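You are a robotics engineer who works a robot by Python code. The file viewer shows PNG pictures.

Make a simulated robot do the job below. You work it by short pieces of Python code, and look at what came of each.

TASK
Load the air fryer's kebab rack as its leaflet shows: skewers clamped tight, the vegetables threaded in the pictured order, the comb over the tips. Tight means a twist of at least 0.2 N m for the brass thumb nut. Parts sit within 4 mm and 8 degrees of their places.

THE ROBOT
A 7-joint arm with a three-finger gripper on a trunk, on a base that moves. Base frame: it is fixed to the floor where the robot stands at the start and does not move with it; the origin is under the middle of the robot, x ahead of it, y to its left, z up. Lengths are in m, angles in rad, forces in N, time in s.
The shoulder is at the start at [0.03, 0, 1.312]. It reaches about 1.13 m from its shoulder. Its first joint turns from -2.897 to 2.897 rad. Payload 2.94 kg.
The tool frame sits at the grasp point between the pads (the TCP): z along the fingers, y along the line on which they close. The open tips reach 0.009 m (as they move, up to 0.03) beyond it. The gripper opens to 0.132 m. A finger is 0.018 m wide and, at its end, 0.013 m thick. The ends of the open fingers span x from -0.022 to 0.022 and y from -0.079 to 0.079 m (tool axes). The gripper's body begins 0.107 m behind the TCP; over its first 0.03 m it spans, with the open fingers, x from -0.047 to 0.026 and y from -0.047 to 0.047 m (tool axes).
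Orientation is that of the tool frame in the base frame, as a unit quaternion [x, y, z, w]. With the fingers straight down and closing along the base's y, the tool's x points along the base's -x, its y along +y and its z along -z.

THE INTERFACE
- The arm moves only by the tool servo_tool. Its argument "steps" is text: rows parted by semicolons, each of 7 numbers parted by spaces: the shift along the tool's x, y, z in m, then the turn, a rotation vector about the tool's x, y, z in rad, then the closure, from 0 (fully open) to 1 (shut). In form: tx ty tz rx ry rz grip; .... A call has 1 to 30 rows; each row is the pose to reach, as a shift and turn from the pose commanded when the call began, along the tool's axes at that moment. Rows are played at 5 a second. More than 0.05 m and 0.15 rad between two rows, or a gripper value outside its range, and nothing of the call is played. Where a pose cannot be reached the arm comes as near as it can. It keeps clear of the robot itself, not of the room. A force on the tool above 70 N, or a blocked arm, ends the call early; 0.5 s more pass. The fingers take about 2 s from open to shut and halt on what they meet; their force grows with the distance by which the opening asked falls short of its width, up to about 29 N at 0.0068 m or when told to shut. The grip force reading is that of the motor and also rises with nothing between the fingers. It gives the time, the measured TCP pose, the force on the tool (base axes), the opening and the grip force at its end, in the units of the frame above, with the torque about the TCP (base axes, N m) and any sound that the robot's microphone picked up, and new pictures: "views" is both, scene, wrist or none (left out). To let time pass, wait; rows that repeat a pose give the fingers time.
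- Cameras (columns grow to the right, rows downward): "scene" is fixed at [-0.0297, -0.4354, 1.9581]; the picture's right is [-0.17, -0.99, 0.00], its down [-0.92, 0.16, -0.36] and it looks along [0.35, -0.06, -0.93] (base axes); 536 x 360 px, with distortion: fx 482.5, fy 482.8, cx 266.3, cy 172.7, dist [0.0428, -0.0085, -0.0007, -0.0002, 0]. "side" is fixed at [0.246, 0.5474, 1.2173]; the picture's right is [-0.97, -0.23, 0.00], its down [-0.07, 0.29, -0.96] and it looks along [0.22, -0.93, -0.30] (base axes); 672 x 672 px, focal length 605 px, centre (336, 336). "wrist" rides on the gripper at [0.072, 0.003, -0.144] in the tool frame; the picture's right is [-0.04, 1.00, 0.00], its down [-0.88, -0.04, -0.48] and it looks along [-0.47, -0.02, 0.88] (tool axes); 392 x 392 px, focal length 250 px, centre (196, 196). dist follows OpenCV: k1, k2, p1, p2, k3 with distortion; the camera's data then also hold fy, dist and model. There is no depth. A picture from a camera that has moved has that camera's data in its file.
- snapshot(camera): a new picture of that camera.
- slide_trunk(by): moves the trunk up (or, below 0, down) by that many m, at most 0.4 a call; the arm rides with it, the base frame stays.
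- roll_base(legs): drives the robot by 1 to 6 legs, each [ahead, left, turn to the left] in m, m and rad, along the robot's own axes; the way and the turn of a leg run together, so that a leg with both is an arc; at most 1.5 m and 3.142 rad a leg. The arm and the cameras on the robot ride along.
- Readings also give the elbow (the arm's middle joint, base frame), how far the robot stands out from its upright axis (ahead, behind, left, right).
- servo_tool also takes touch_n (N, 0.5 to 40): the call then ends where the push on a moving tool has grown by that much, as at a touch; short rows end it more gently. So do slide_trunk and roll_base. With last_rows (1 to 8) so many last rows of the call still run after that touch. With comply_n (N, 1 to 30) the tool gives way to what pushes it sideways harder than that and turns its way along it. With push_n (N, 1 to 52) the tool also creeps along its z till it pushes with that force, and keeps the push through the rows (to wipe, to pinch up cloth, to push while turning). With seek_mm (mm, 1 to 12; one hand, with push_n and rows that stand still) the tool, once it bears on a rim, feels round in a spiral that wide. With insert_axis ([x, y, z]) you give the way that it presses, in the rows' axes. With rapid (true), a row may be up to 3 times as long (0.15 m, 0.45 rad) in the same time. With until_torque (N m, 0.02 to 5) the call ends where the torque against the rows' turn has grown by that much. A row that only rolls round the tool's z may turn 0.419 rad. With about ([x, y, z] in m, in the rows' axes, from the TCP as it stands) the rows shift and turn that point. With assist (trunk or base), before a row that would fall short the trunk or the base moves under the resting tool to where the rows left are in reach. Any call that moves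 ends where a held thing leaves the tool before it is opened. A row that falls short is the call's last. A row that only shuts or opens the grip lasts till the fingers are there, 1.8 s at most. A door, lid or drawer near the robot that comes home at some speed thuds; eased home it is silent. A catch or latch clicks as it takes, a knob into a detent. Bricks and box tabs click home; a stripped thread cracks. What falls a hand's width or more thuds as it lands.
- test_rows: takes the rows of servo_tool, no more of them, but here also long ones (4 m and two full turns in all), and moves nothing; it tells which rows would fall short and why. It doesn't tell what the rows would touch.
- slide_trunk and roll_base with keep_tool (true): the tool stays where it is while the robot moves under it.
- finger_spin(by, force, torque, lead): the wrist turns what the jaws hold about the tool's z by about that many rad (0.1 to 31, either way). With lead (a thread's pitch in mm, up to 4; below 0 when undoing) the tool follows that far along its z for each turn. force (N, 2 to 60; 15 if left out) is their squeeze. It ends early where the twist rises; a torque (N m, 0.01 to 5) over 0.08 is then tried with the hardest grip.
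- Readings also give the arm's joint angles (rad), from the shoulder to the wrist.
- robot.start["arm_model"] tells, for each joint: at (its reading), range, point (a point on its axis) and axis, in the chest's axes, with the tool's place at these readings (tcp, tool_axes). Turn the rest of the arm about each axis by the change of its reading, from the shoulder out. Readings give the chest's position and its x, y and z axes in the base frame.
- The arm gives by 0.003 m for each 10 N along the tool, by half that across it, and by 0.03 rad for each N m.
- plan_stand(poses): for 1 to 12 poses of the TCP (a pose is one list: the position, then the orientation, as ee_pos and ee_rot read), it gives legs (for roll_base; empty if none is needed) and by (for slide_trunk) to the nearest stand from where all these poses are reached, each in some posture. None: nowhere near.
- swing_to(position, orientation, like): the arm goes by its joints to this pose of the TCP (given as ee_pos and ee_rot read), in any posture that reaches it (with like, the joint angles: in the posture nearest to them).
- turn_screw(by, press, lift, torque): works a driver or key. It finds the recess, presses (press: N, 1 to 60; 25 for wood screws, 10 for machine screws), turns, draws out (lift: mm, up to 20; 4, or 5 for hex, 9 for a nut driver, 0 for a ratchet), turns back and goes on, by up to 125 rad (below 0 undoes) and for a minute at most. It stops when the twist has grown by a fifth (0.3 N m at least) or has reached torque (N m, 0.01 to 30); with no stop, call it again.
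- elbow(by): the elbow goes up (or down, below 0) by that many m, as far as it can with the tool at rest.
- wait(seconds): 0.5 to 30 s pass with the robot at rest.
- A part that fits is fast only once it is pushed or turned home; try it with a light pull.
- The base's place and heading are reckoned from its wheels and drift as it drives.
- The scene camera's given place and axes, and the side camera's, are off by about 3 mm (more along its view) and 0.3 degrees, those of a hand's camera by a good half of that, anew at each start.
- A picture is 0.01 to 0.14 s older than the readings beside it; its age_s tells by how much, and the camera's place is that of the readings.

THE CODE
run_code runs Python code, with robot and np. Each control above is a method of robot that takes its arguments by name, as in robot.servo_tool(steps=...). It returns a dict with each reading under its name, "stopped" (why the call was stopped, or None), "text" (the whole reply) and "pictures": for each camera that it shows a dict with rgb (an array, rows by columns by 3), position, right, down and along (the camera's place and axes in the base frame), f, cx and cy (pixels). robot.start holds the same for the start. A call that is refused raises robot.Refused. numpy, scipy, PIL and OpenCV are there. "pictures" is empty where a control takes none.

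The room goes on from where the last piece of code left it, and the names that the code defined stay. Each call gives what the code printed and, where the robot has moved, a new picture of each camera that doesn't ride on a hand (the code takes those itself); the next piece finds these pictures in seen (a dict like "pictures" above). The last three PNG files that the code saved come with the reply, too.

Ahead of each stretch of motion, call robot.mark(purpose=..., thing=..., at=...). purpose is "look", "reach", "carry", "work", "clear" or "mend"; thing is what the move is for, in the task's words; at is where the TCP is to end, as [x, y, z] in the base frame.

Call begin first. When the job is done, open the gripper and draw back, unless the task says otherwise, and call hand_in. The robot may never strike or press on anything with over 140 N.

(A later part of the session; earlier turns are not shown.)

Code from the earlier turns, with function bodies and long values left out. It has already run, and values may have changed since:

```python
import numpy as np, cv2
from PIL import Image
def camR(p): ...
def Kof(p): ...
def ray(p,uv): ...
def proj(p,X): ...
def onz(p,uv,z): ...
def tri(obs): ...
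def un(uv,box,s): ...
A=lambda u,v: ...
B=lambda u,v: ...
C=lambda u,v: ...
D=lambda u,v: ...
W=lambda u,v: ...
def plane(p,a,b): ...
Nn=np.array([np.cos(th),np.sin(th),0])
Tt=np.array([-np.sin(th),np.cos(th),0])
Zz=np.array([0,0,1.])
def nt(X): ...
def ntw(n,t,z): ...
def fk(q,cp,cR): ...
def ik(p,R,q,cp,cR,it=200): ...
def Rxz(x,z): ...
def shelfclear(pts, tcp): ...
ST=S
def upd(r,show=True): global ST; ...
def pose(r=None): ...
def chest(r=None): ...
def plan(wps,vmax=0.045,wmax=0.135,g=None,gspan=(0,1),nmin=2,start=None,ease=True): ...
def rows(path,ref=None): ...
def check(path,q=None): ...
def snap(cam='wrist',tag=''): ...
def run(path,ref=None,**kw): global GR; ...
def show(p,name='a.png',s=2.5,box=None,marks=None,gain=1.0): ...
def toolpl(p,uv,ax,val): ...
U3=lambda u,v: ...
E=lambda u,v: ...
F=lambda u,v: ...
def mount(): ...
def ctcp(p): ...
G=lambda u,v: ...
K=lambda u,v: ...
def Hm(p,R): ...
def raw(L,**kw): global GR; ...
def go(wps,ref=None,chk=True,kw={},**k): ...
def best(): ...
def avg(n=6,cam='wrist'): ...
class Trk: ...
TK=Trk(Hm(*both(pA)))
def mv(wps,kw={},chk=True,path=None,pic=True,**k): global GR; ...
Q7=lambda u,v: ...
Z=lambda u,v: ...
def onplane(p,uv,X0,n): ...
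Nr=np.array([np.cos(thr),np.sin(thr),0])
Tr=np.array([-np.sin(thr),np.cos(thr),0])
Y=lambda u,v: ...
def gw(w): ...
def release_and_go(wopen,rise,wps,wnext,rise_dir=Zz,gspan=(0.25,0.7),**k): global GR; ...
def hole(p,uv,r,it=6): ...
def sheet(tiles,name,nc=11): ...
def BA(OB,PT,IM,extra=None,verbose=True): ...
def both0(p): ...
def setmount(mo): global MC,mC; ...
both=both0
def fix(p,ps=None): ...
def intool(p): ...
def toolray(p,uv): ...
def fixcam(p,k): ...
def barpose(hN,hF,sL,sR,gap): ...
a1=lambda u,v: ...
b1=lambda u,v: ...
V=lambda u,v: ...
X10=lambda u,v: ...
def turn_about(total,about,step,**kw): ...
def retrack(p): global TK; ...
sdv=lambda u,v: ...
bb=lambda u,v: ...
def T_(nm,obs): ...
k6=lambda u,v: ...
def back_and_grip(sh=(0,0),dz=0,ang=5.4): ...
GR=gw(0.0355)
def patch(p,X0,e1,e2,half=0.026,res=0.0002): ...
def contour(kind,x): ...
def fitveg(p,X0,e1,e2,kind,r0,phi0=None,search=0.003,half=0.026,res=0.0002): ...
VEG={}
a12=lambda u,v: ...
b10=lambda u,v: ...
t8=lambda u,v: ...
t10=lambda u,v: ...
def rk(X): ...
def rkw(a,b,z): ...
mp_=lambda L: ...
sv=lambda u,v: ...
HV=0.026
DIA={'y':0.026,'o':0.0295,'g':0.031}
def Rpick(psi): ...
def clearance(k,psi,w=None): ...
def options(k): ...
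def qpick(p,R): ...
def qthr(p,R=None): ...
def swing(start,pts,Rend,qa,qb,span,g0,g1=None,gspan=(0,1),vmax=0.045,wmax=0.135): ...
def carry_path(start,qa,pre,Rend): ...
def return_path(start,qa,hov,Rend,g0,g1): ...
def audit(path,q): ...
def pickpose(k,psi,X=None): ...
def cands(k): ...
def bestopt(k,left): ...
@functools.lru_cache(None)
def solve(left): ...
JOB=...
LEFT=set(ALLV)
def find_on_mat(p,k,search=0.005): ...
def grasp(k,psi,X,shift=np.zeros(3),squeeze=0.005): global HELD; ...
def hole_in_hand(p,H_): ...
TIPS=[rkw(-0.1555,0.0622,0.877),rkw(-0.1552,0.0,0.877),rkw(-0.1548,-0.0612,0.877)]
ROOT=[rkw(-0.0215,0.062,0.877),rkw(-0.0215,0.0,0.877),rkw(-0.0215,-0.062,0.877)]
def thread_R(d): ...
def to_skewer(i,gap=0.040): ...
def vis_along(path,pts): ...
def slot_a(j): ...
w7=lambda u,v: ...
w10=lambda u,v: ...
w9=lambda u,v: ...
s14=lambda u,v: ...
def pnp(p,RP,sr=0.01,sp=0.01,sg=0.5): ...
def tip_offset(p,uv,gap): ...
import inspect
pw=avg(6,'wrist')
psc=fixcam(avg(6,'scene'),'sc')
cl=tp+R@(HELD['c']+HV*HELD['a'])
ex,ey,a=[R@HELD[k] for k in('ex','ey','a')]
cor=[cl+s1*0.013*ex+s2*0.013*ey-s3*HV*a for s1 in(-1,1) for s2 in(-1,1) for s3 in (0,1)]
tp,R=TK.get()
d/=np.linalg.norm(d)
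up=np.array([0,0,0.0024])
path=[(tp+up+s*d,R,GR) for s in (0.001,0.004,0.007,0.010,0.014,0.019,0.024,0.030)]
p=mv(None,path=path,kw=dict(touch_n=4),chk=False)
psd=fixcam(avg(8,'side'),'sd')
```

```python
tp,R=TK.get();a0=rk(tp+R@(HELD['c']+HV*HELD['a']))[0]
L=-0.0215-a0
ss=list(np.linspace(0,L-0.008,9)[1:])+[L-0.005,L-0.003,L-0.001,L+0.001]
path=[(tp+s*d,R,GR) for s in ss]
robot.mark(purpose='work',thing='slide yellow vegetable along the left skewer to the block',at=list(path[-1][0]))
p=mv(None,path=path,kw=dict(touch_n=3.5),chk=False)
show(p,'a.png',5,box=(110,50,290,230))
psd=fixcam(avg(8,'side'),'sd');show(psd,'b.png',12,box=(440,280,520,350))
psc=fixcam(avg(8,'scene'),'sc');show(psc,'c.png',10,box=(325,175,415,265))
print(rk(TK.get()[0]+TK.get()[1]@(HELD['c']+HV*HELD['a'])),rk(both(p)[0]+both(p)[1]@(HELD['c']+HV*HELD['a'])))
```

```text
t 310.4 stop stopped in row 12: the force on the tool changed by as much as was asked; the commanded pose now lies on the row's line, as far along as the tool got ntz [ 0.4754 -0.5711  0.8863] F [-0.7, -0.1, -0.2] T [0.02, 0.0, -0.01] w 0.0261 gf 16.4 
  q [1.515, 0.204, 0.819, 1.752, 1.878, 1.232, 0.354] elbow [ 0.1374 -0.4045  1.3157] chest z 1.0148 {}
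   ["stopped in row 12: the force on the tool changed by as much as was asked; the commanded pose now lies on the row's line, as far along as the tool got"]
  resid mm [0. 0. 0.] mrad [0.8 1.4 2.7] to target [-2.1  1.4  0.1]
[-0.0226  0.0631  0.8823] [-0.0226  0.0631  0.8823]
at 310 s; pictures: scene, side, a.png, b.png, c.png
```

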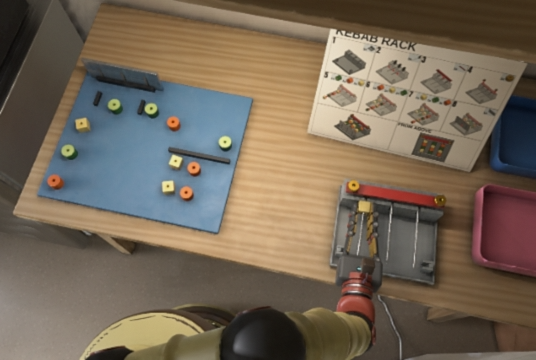

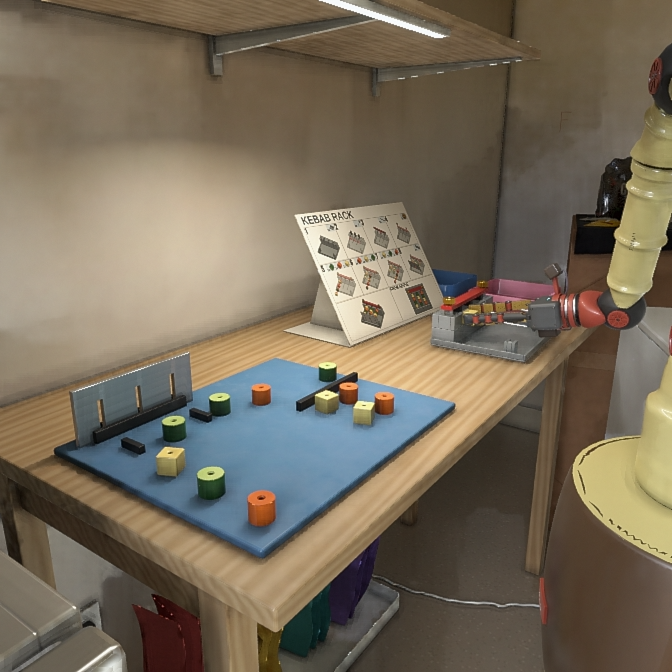

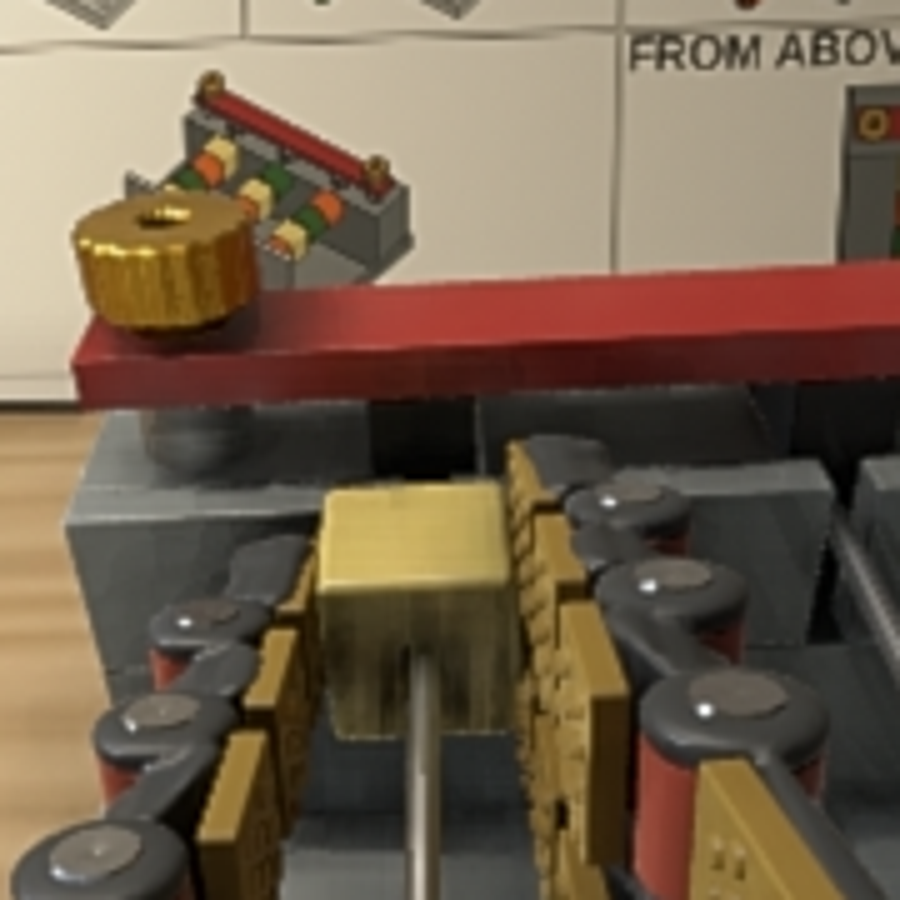

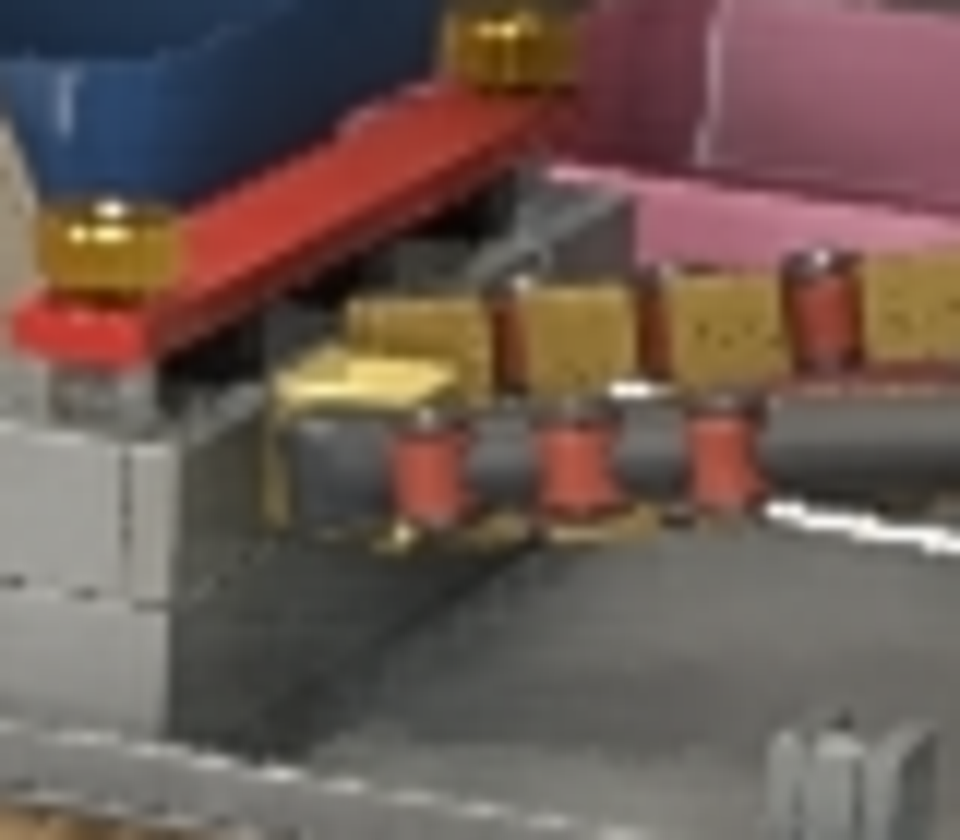

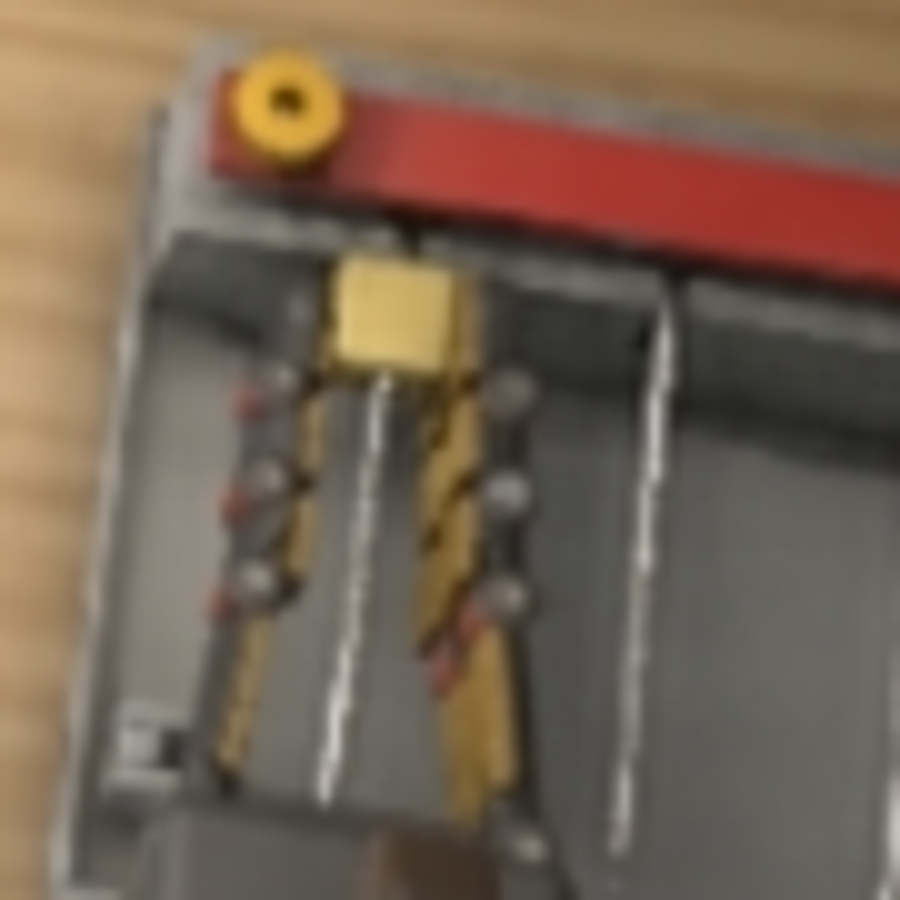

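```python
def next_path(k,psi,wnext=None,shift=np.zeros(3),hz=0.04):
    tp,R=TK.get();g0=gw(ST['width']+0.010)
    pp,Rp=pickpose(k,np.radians(psi));hov=pp+shift+[0,0,hz]
    wn=wnext or DIA[k[0]]+0.012
    return [(tp,R,g0)]+return_path((tp,R),np.array(ST['joint angles']),hov,Rp,g0,gw(wn))
IV=1;k,psi=JOB[IV]
path=next_path(k,psi)
Q=audit(path,ST['joint angles'])
for (p_,R_,g_) in path: print(nt(p_).round(3),(R_[:,2]@np.array([Nn,Tt,Zz]).T).round(2),round(g_,3))
print({k_:nt(VEG[k_]['X']).round(3) for k_ in LEFT})
print(robot.test_rows(steps=rows(path,TK.get()))['text'])
```

```text
rows 24 shelf 0.166 ikerr 0.0 qend [ 0.18 -0.11  0.55  1.88 -0.27  0.88  1.94] maxdq [0.11 0.04 0.06 0.05 0.17 0.09 0.12]
  wrist dist min 0.448 wrist z min 0.943 qmin [ 0.18 -0.12  0.42  1.59 -0.27  0.88  0.36] qmax [1.56 0.24 0.82 1.88 1.88 1.45 1.94]
  low z [0.859 0.88  0.909 0.915 0.92  0.925 0.929 0.933 0.937 0.939 0.942 0.943 0.944 0.944 0.943 0.942 0.939 0.935 0.93  0.921 0.912 0.903 0.882 0.869]
[ 0.475 -0.572  0.886] [ 0.98  0.02 -0.21] 0.727
[ 0.469 -0.572  0.908] [ 0.98  0.02 -0.21] 0.727
[ 0.463 -0.572  0.937] [ 0.97  0.07 -0.23] 0.727
[ 0.462 -0.569  0.945] [ 0.95  0.19 -0.26] 0.727
[ 0.462 -0.56   0.953] [ 0.9   0.31 -0.3 ] 0.727
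[ 0.461 -0.546  0.96 ] [ 0.84  0.41 -0.35] 0.727
[ 0.461 -0.529  0.966] [ 0.76  0.51 -0.4 ] 0.727
[ 0.46  -0.508  0.972] [ 0.67  0.59 -0.45] 0.727
[ 0.46  -0.483  0.977] [ 0.57  0.65 -0.5 ] 0.722
[ 0.46  -0.458  0.982] [ 0.46  0.69 -0.56] 0.718
[ 0.46  -0.43   0.985] [ 0.35  0.7  -0.62] 0.713
[ 0.46  -0.403  0.988] [ 0.24  0.7  -0.67] 0.709
[ 0.459 -0.378  0.99 ] [ 0.13  0.67 -0.73] 0.705
[ 0.459 -0.355  0.99 ] [ 0.03  0.62 -0.78] 0.7
[ 0.459 -0.332  0.989] [-0.06  0.55 -0.83] 0.696
[ 0.459 -0.308  0.986] [-0.13  0.46 -0.88] 0.691
[ 0.459 -0.284  0.982] [-0.17  0.36 -0.92] 0.687
[ 0.459 -0.259  0.976] [-0.2   0.25 -0.95] 0.686
[ 0.459 -0.235  0.969] [-0.19  0.13 -0.97] 0.686
[ 0.459 -0.212  0.961] [-0.16  0.02 -0.99] 0.686
[ 0.459 -0.191  0.952] [-0.11 -0.08 -0.99] 0.686
[ 0.459 -0.172  0.942] [-0.03 -0.17 -0.98] 0.686
[ 0.459 -0.153  0.921] [-0.   -0.21 -0.98] 0.686
[ 0.459 -0.144  0.909] [-0.   -0.21 -0.98] 0.686
{'g_4': array([ 0.609, -0.21 ,  0.857]), 'o_4': array([ 0.459, -0.149,  0.857]), 'y_3': array([ 0.465, -0.101,  0.857]), 'g_left': array([0.507, 0.167, 0.857]), 'o_3': array([ 0.525, -0.151,  0.857]), 'y_2': array([ 0.533, -0.102,  0.857]), 'y_left': array([0.585, 0.159, 0.857]), 'o_2': array([ 0.635, -0.067,  0.857]), 'g_3': array([ 0.661, -0.002,  0.857]), 'g_2': array([0.653, 0.094, 0.857]), 'o_nearleft': array([0.424, 0.172, 0.857])}
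every row is in reach
at 310 s; pictures: scene, side
```

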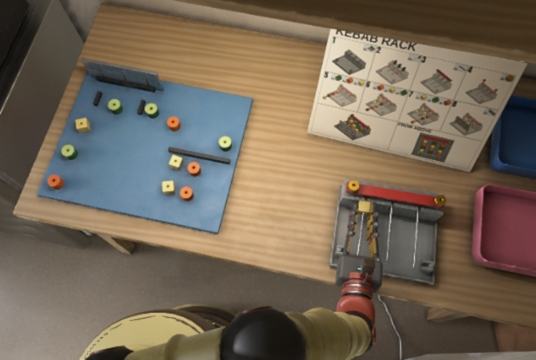

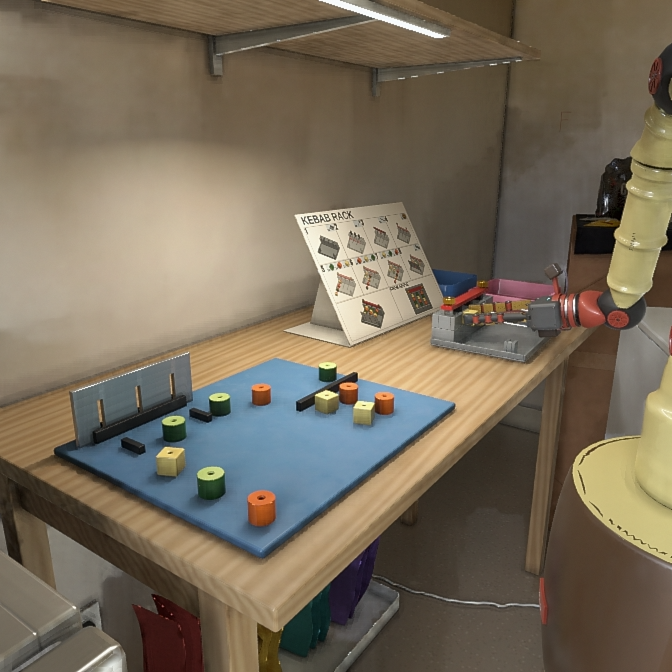

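```python
robot.mark(purpose='reach',thing='orange vegetable',at=list(path[-1][0]))
p=mv(None,path=path,chk=False)
show(p,'a.png',2.5)
X,ph,vis=find_on_mat(p,k);Image.fromarray(vis).save('b.png') if isinstance(vis,np.ndarray) else print(type(vis))
psc=fixcam(avg(8,'scene'),'sc');show(psc,'c.png',8,box=(325,175,450,290))
```

```text
t 317.3 stop None ntz [ 0.4591 -0.1445  0.9071] F [0.9, 0.6, 0.2] T [0.02, -0.03, -0.07] w 0.0417 gf 0.1 
  q [0.183, -0.117, 0.55, 1.89, -0.271, 0.874, 1.941] elbow [ 0.1302 -0.1503  1.4225] chest z 1.0139 {}
  resid mm [-0.2 -0.2 -2.2] mrad [-1.9 -0.3 -3. ] to target [-0.2 -0.2 -2.2]
  found o_4 [ 0.4593 -0.1476  0.858 ] moved [0.7 1.3 0. ] dia 0.0292 ang
at 317 s; pictures: scene, side, a.png, b.png, c.png
```

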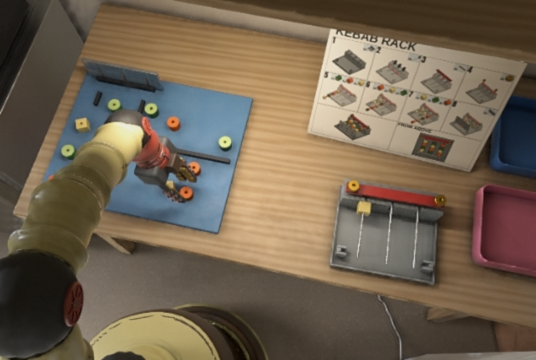

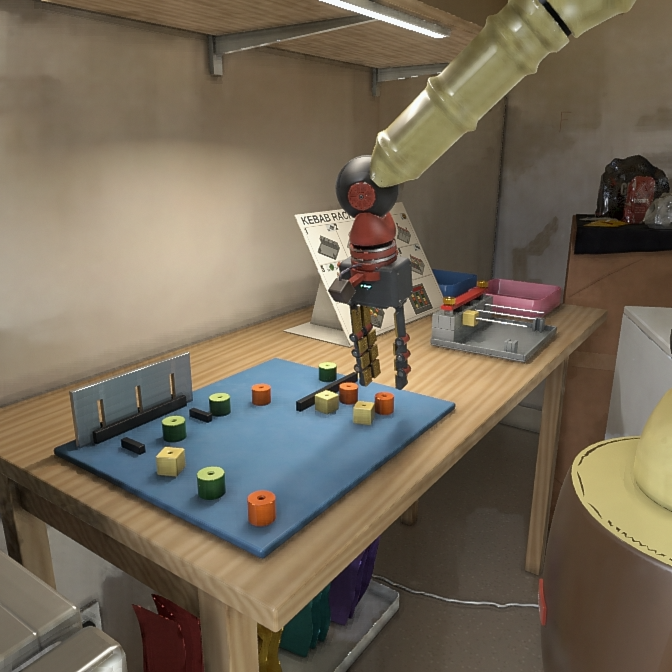

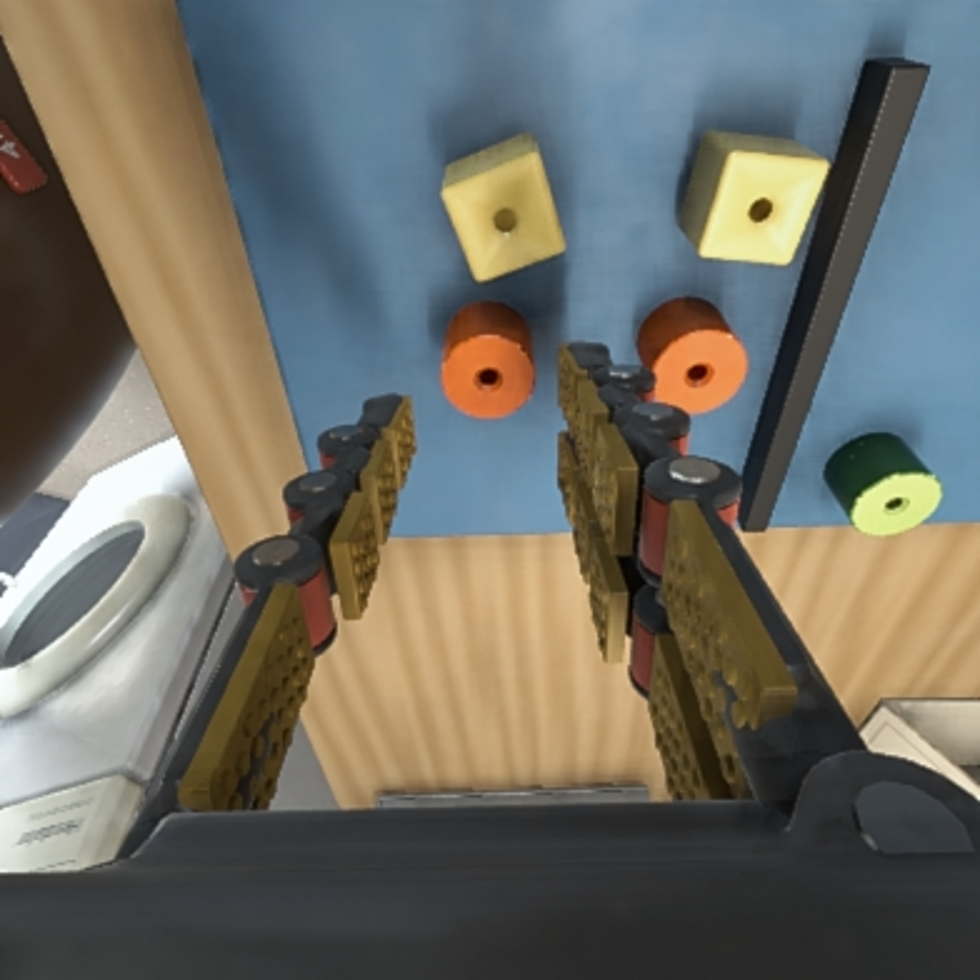

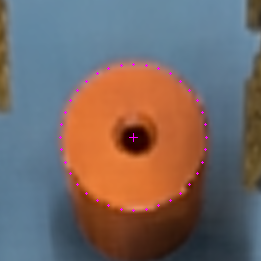

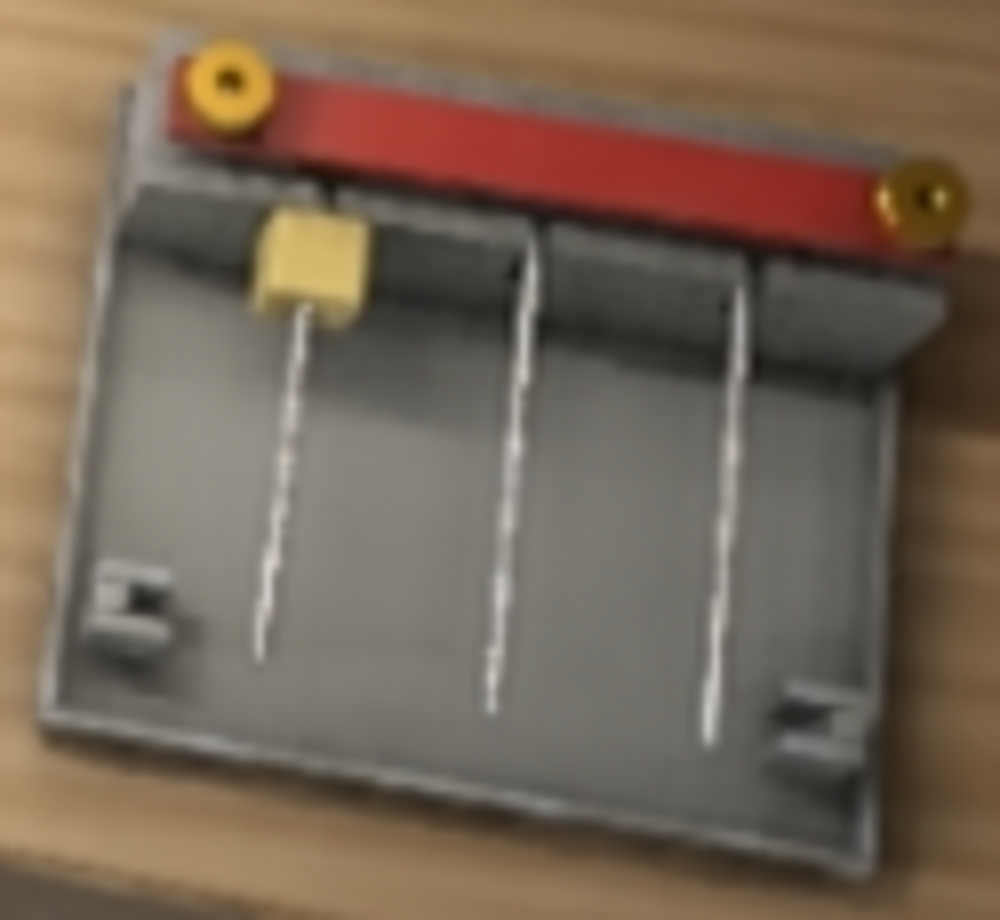

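```python
pp,Rp=pickpose(k,np.radians(psi),X)
robot.mark(purpose='reach',thing='orange vegetable',at=list(pp))
p,vis=grasp(k,psi,X)
c_fit=HELD['c'].copy();c_h,uv=hole_in_hand(p,HELD);print('fit',c_fit,'hole',c_h)
Image.fromarray(vis).save('b.png')
show(intool(p),'a.png',7,box=(140,70,280,210),marks=np.array([c_h,c_fit]))
```

```text
t 320.1 stop None ntz [ 0.4592 -0.1431  0.8691] F [-0.1, -0.4, 1.1] T [-0.02, 0.03, -0.03] w 0.0283 gf 13.7 
  q [0.182, -0.077, 0.595, 1.888, -0.293, 0.798, 1.974] elbow [ 0.1547 -0.1468  1.4124] chest z 1.0139 {}
  resid mm [ 0.  -0.5  0.8] mrad [-4.4  3.9 -2.1] to target [ 0.  -0.5  0.8]
  in hand: top centre [-0.0013  0.0004  0.0116] axis [0.2102 0.0024 0.9777] dia 0.0286 ph 0.054
fit [-0.0013  0.0004  0.0116] hole [-0.0019  0.0007  0.0117]
at 320 s; pictures: scene, side, b.png, a.png
```

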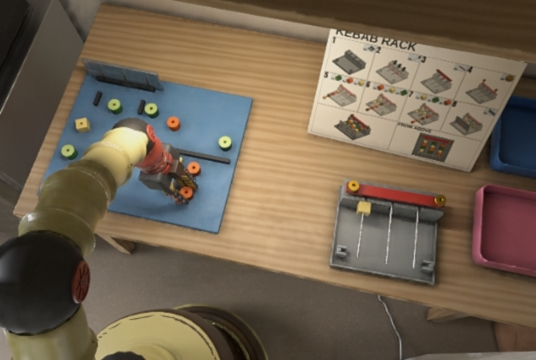

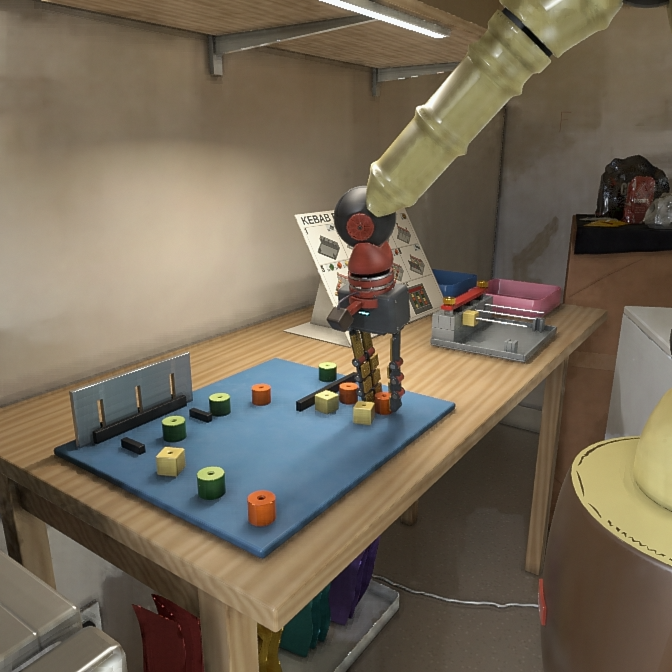

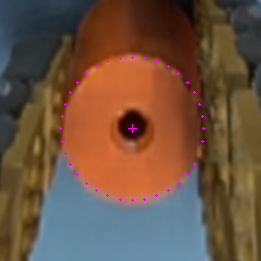

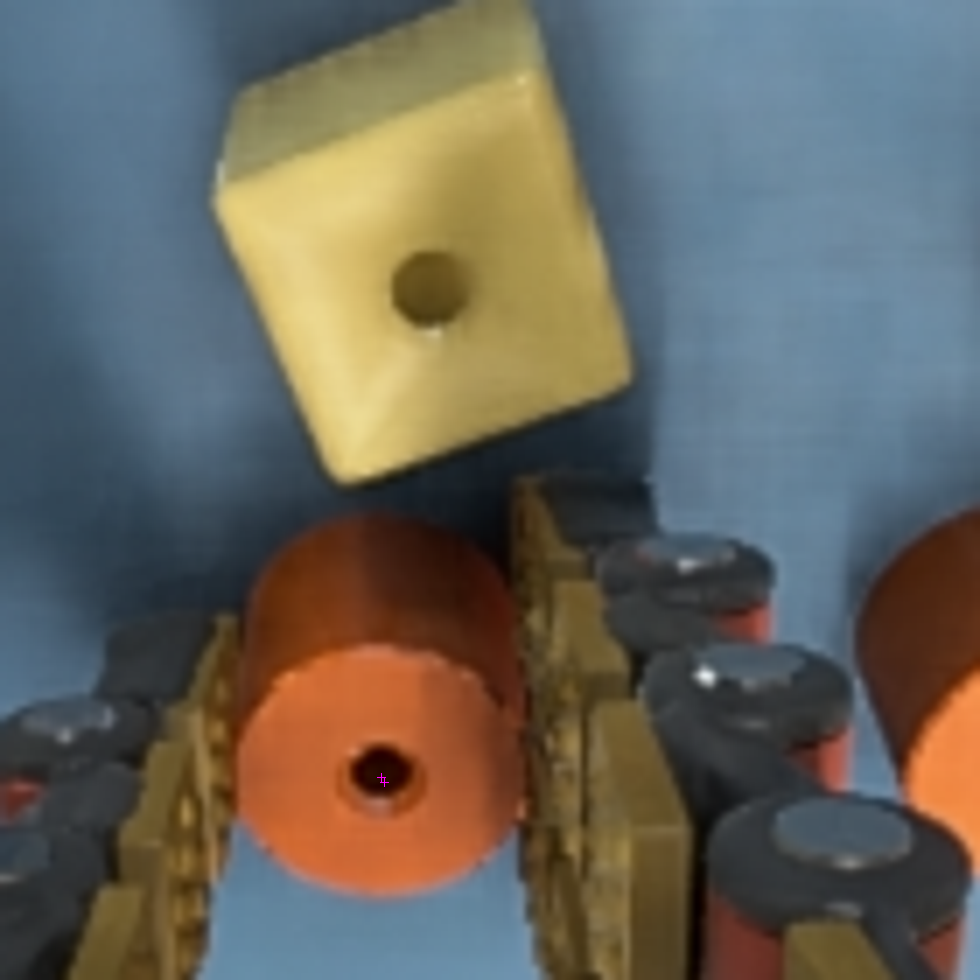

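```python
HELD['c']=(c_fit+c_h)/2
OFF=[np.array([0,0,0.0052])]*3
def to_skewer(i,gap=0.040):
    d=ROOT[i]-TIPS[i];d/=np.linalg.norm(d);R=thread_R(d)
    pre=TIPS[i]+OFF[i]-gap*d-R@(HELD['c']+HV*HELD['a'])
    return carry_path(TK.get(),np.array(ST['joint angles']),pre,R)
path=to_skewer(0)
Q=audit(path,ST['joint angles'])
robot.mark(purpose='carry',thing='orange vegetable to the left skewer',at=list(path[-1][0]))
p=mv(None,path=path,chk=False)
def tipmarks(gap=0.040):
    cl=HELD['c']+HV*HELD['a'];return np.array([HELD['c'],cl+gap*HELD['a'],cl+(gap+0.05)*HELD['a'],cl+(gap+0.1)*HELD['a']])
show(intool(p),'a.png',9,box=(145,85,245,205),marks=tipmarks())
psd=fixcam(avg(8,'side'),'sd');tp,R=TK.get();show(psd,'b.png',12,box=(490,290,580,350),marks=np.array([tp+R@m for m in tipmarks()]))
```

```text
rows 24 shelf 0.164 ikerr 0.0 qend [1.92 0.18 0.82 1.84 1.51 1.37 0.32] maxdq [0.12 0.09 0.05 0.09 0.13 0.11 0.11]
  wrist dist min 0.382 wrist z min 0.943 qmin [ 0.19 -0.09  0.41  1.61 -0.27  0.84  0.32] qmax [1.92 0.18 0.82 1.96 1.52 1.47 1.94]
  low z [0.852 0.882 0.896 0.909 0.92  0.927 0.932 0.936 0.938 0.938 0.937 0.935 0.933 0.93  0.927 0.924 0.921 0.917 0.913 0.909 0.905 0.898 0.87  0.858]
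t 326.1 stop None ntz [ 0.3003 -0.5777  0.886 ] F [-0.4, -0.3, 0.2] T [-0.01, -0.03, 0.0] w 0.0283 gf 13.5 
  q [1.916, 0.162, 0.824, 1.848, 1.511, 1.37, 0.311] elbow [ 0.0344 -0.4161  1.3226] chest z 1.0151 {}
  resid mm [-1.4 -1.9 -0.2] mrad [-1.3 -3.4 -2.3] to target [-1.4 -1.9 -0.2]
at 326 s; pictures: scene, side, a.png, b.png
```

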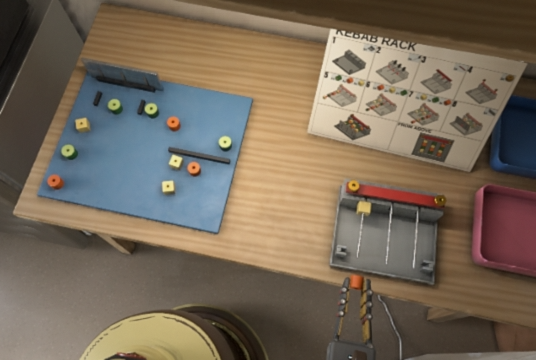

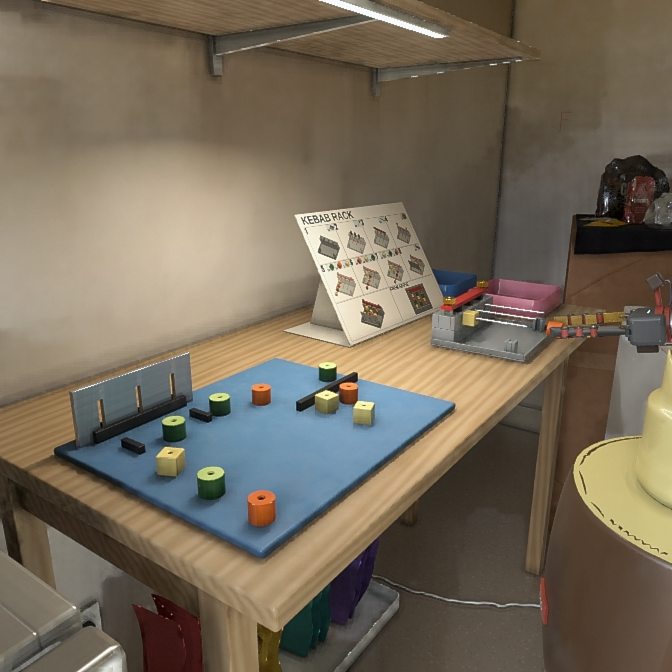

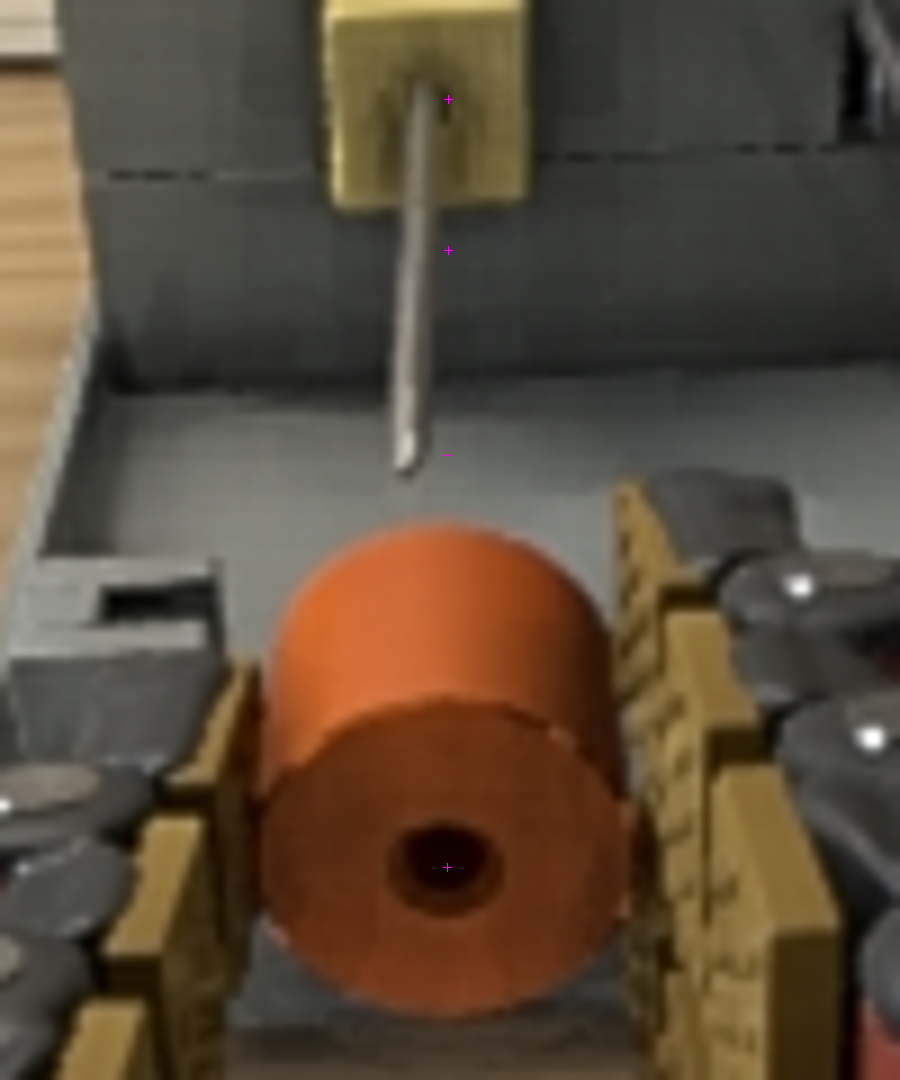

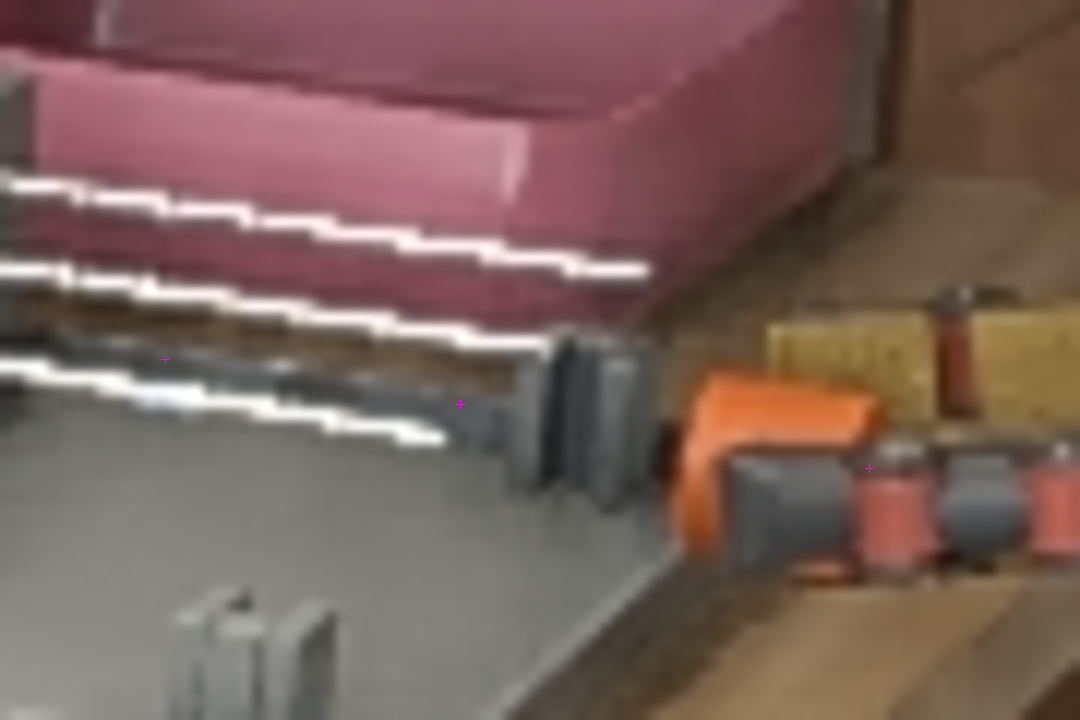

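```python
print([np.round((u+.5-np.array([145,85]))*9-.5,1) for u in proj(intool(p),tipmarks())])
tp,R=TK.get();mp,mR=both(p)
for nm,(t_,R_) in dict(tk=(tp,R),meas=(mp,mR)).items():
    cl=t_+R_@(HELD['c']+HV*HELD['a']);print(nm,rk(cl),'axis',rk(R_@HELD['a']+rkw(0,0,0)))
gap=(TIPS[0]-(tp+R@(HELD['c']+HV*HELD['a'])))@d
print(gap,np.array(tip_offset(p,w9(405,466),gap))*1000)
gap2=gap+0.1555-0.0475
print(np.array(tip_offset(p,w9(424,88),gap2))*1000)
print(rk(ROOT[0]),rk(TIPS[0]))
```

```text
[array([446.8, 867.1]), array([447.5, 454.9]), array([447.8, 250.5]), array([448. ,  99.1])]
tk [-0.1959  0.0618  0.8821] axis [ 1.     -0.0019  0.0007]
meas [-0.1969  0.0603  0.8821] axis [ 1.     -0.0038  0.0033]
0.04044693479912526 [-1.2317 -4.1886]
[-1.2592 -3.2788]
[-0.0215  0.062   0.877 ] [-0.1555  0.0622  0.877 ]
at 326 s; pictures: none, as the robot has not moved
```

```python
def thread(i,j,dx,dy,touch=4,extra=0.0):
    tp,R=TK.get();d=ROOT[i]-TIPS[i];d/=np.linalg.norm(d)
    cor=R@(dx*HELD['ex']+dy*HELD['ey'])
    a0=rk(tp+R@(HELD['c']+HV*HELD['a']))[0];gap=rk(TIPS[i])[0]-a0
    L=slot_a(j)+HV/2-0.0005+extra-a0
    s=[0.010,0.020,gap-0.010,gap-0.004,gap+0.001,gap+0.006,gap+0.012]
    n=max(1,int(np.ceil((L-0.005-s[-1])/0.012)));s+=list(np.linspace(s[-1],L-0.005,n+1)[1:])+[L-0.002,L]
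    path=[(tp+x*d+cor*min(1,x/0.020),R,GR) for x in s]
    robot.mark(purpose='work',thing='thread the %s vegetable on the %s skewer'%(dict(y='yellow',o='orange',g='green')[HELD['k'][0]],['left','middle','right'][i]),at=list(path[-1][0]))
    p=mv(None,path=path,kw=dict(touch_n=touch),chk=False)
    mp,mR=both(p);print('  centre tk',rk(TK.get()[0]+TK.get()[1]@(HELD['c']+HV/2*HELD['a'])),'meas',rk(mp+mR@(HELD['c']+HV/2*HELD['a'])),'slot',slot_a(j))
    return p
def looks(p):
    show(intool(p),'a.png',5,box=(110,50,290,230))
    psd=fixcam(avg(8,'side'),'sd');show(psd,'b.png',9,box=(440,275,560,355))
    psc=fixcam(avg(8,'scene'),'sc');show(psc,'c.png',8,box=(325,175,450,290))
p=thread(0,1,-0.0005,-0.0039)
looks(p)
```

```text
t 333.0 stop stopped in row 17: the force on the tool changed by as much as was asked; the commanded pose now lies on the row's line, as far along as the tool got ntz [ 0.448  -0.5704  0.8855] F [0.0, -1.0, -0.7] T [0.0, 0.02, -0.03] w 0.0283 gf 13.0 
  q [1.571, 0.192, 0.819, 1.791, 1.836, 1.258, 0.33] elbow [ 0.1197 -0.4083  1.319 ] chest z 1.0151 {}
   ["stopped in row 17: the force on the tool changed by as much as was asked; the commanded pose now lies on the row's line, as far along as the tool got"]
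  resid mm [0. 0. 0.] mrad [-1.  -1.2 -2.4] to target [ 0.6 -0.6  0.2]
  centre tk [-0.0621  0.0648  0.8818] meas [-0.0621  0.0648  0.8818] slot -0.062200000000000005
at 333 s; pictures: scene, side, a.png, b.png, c.png
```

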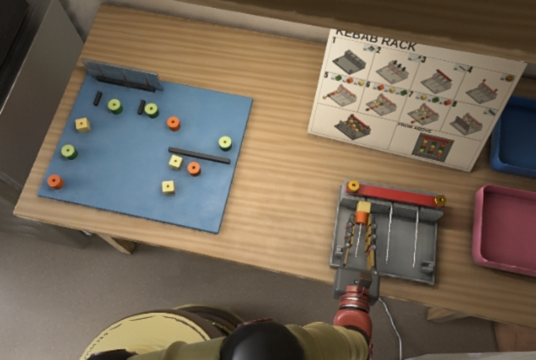

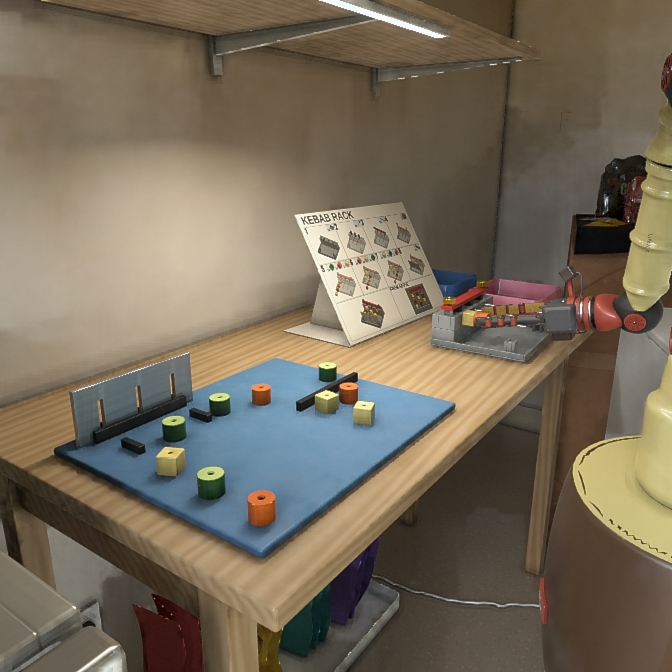

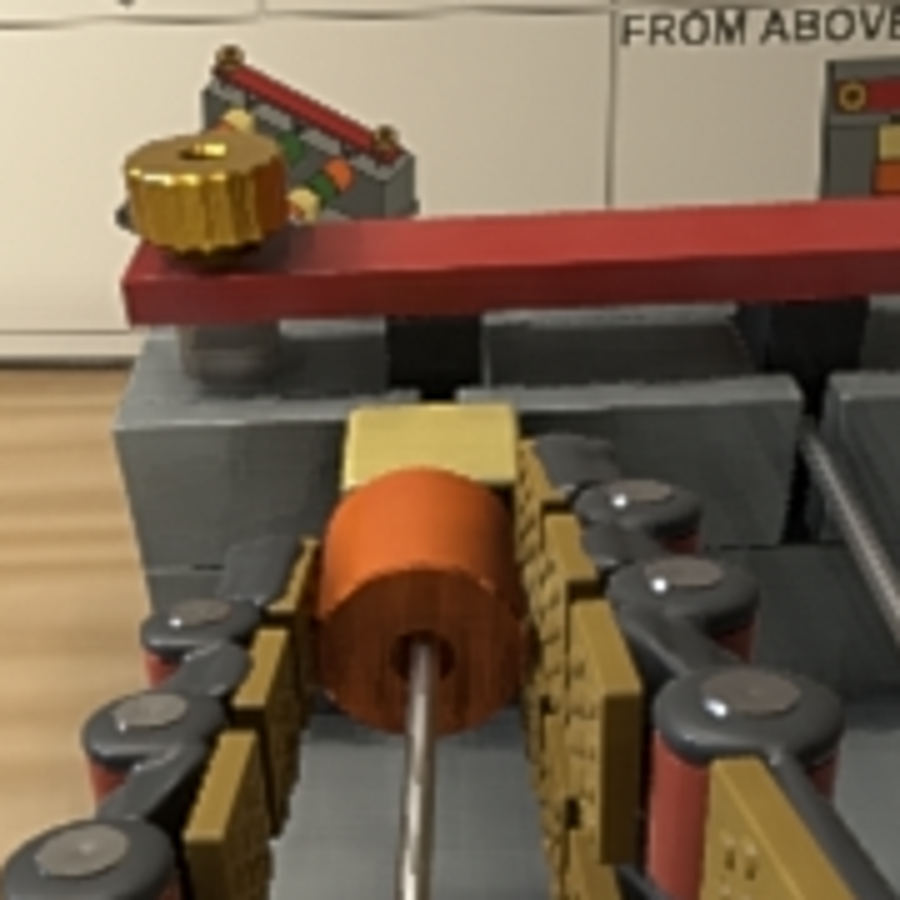

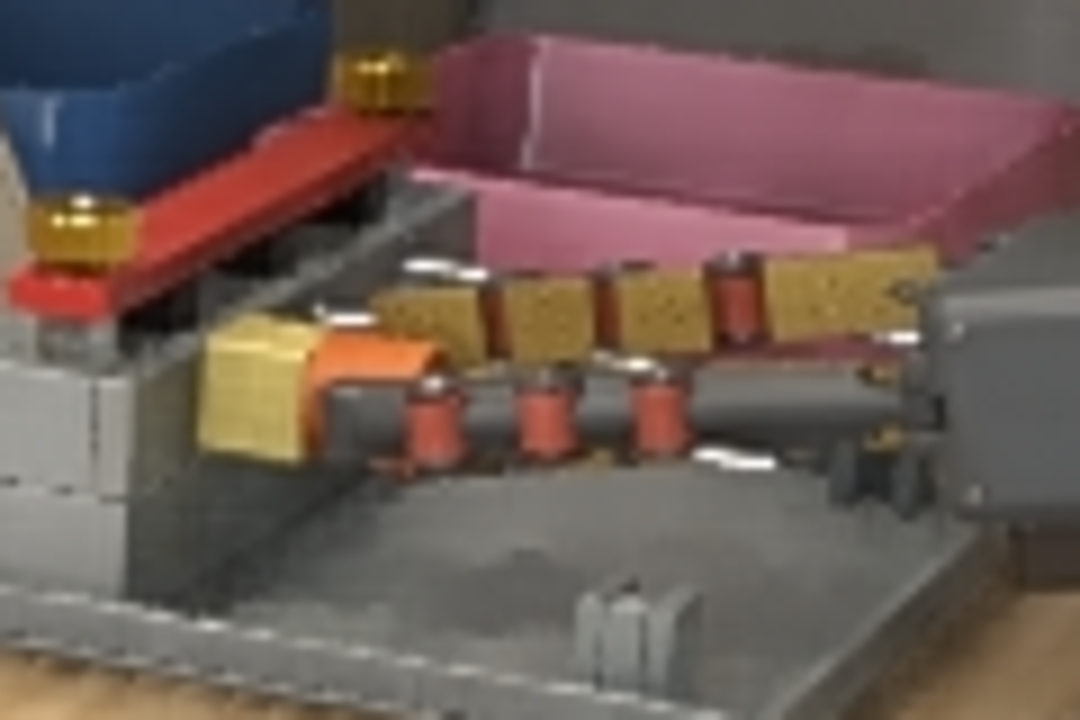

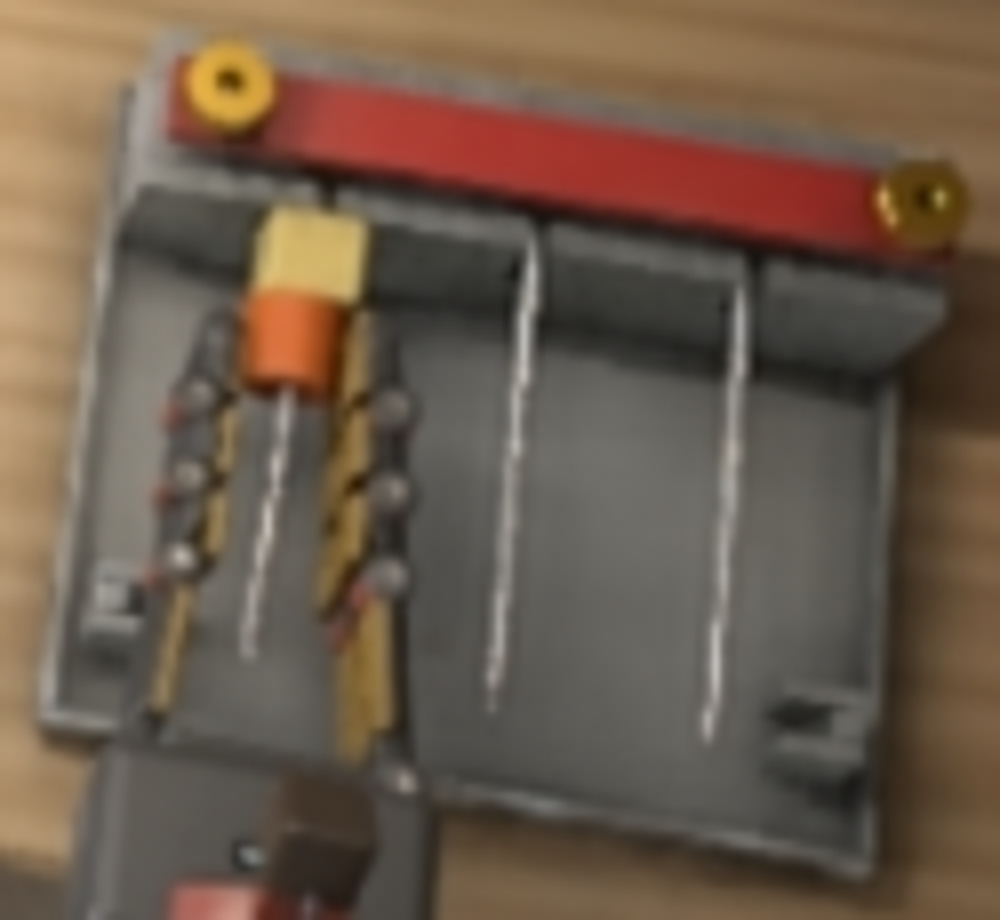

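```python
tp,R=TK.get()
path=[(tp-0.0015*Tr-0.0004*Nr,R,GR),(tp-0.003*Tr-0.0008*Nr,R,GR)]
robot.mark(purpose='work',thing='centre the orange vegetable on the left skewer line',at=list(path[-1][0]))
p=mv(None,path=path,chk=False)
looks(p)
```

```text
t 334.6 stop None ntz [ 0.445  -0.5732  0.8852] F [-0.2, 0.6, -0.4] T [0.0, 0.01, 0.0] w 0.0283 gf 12.4 
  q [1.578, 0.195, 0.817, 1.787, 1.827, 1.26, 0.335] elbow [ 0.1203 -0.4106  1.3192] chest z 1.0151 {}
  resid mm [-1.3  0.5 -0.4] mrad [-0.  -0.7  0.6] to target [-1.3  0.5 -0.4]
at 335 s; pictures: scene, side, a.png, b.png, c.png
```

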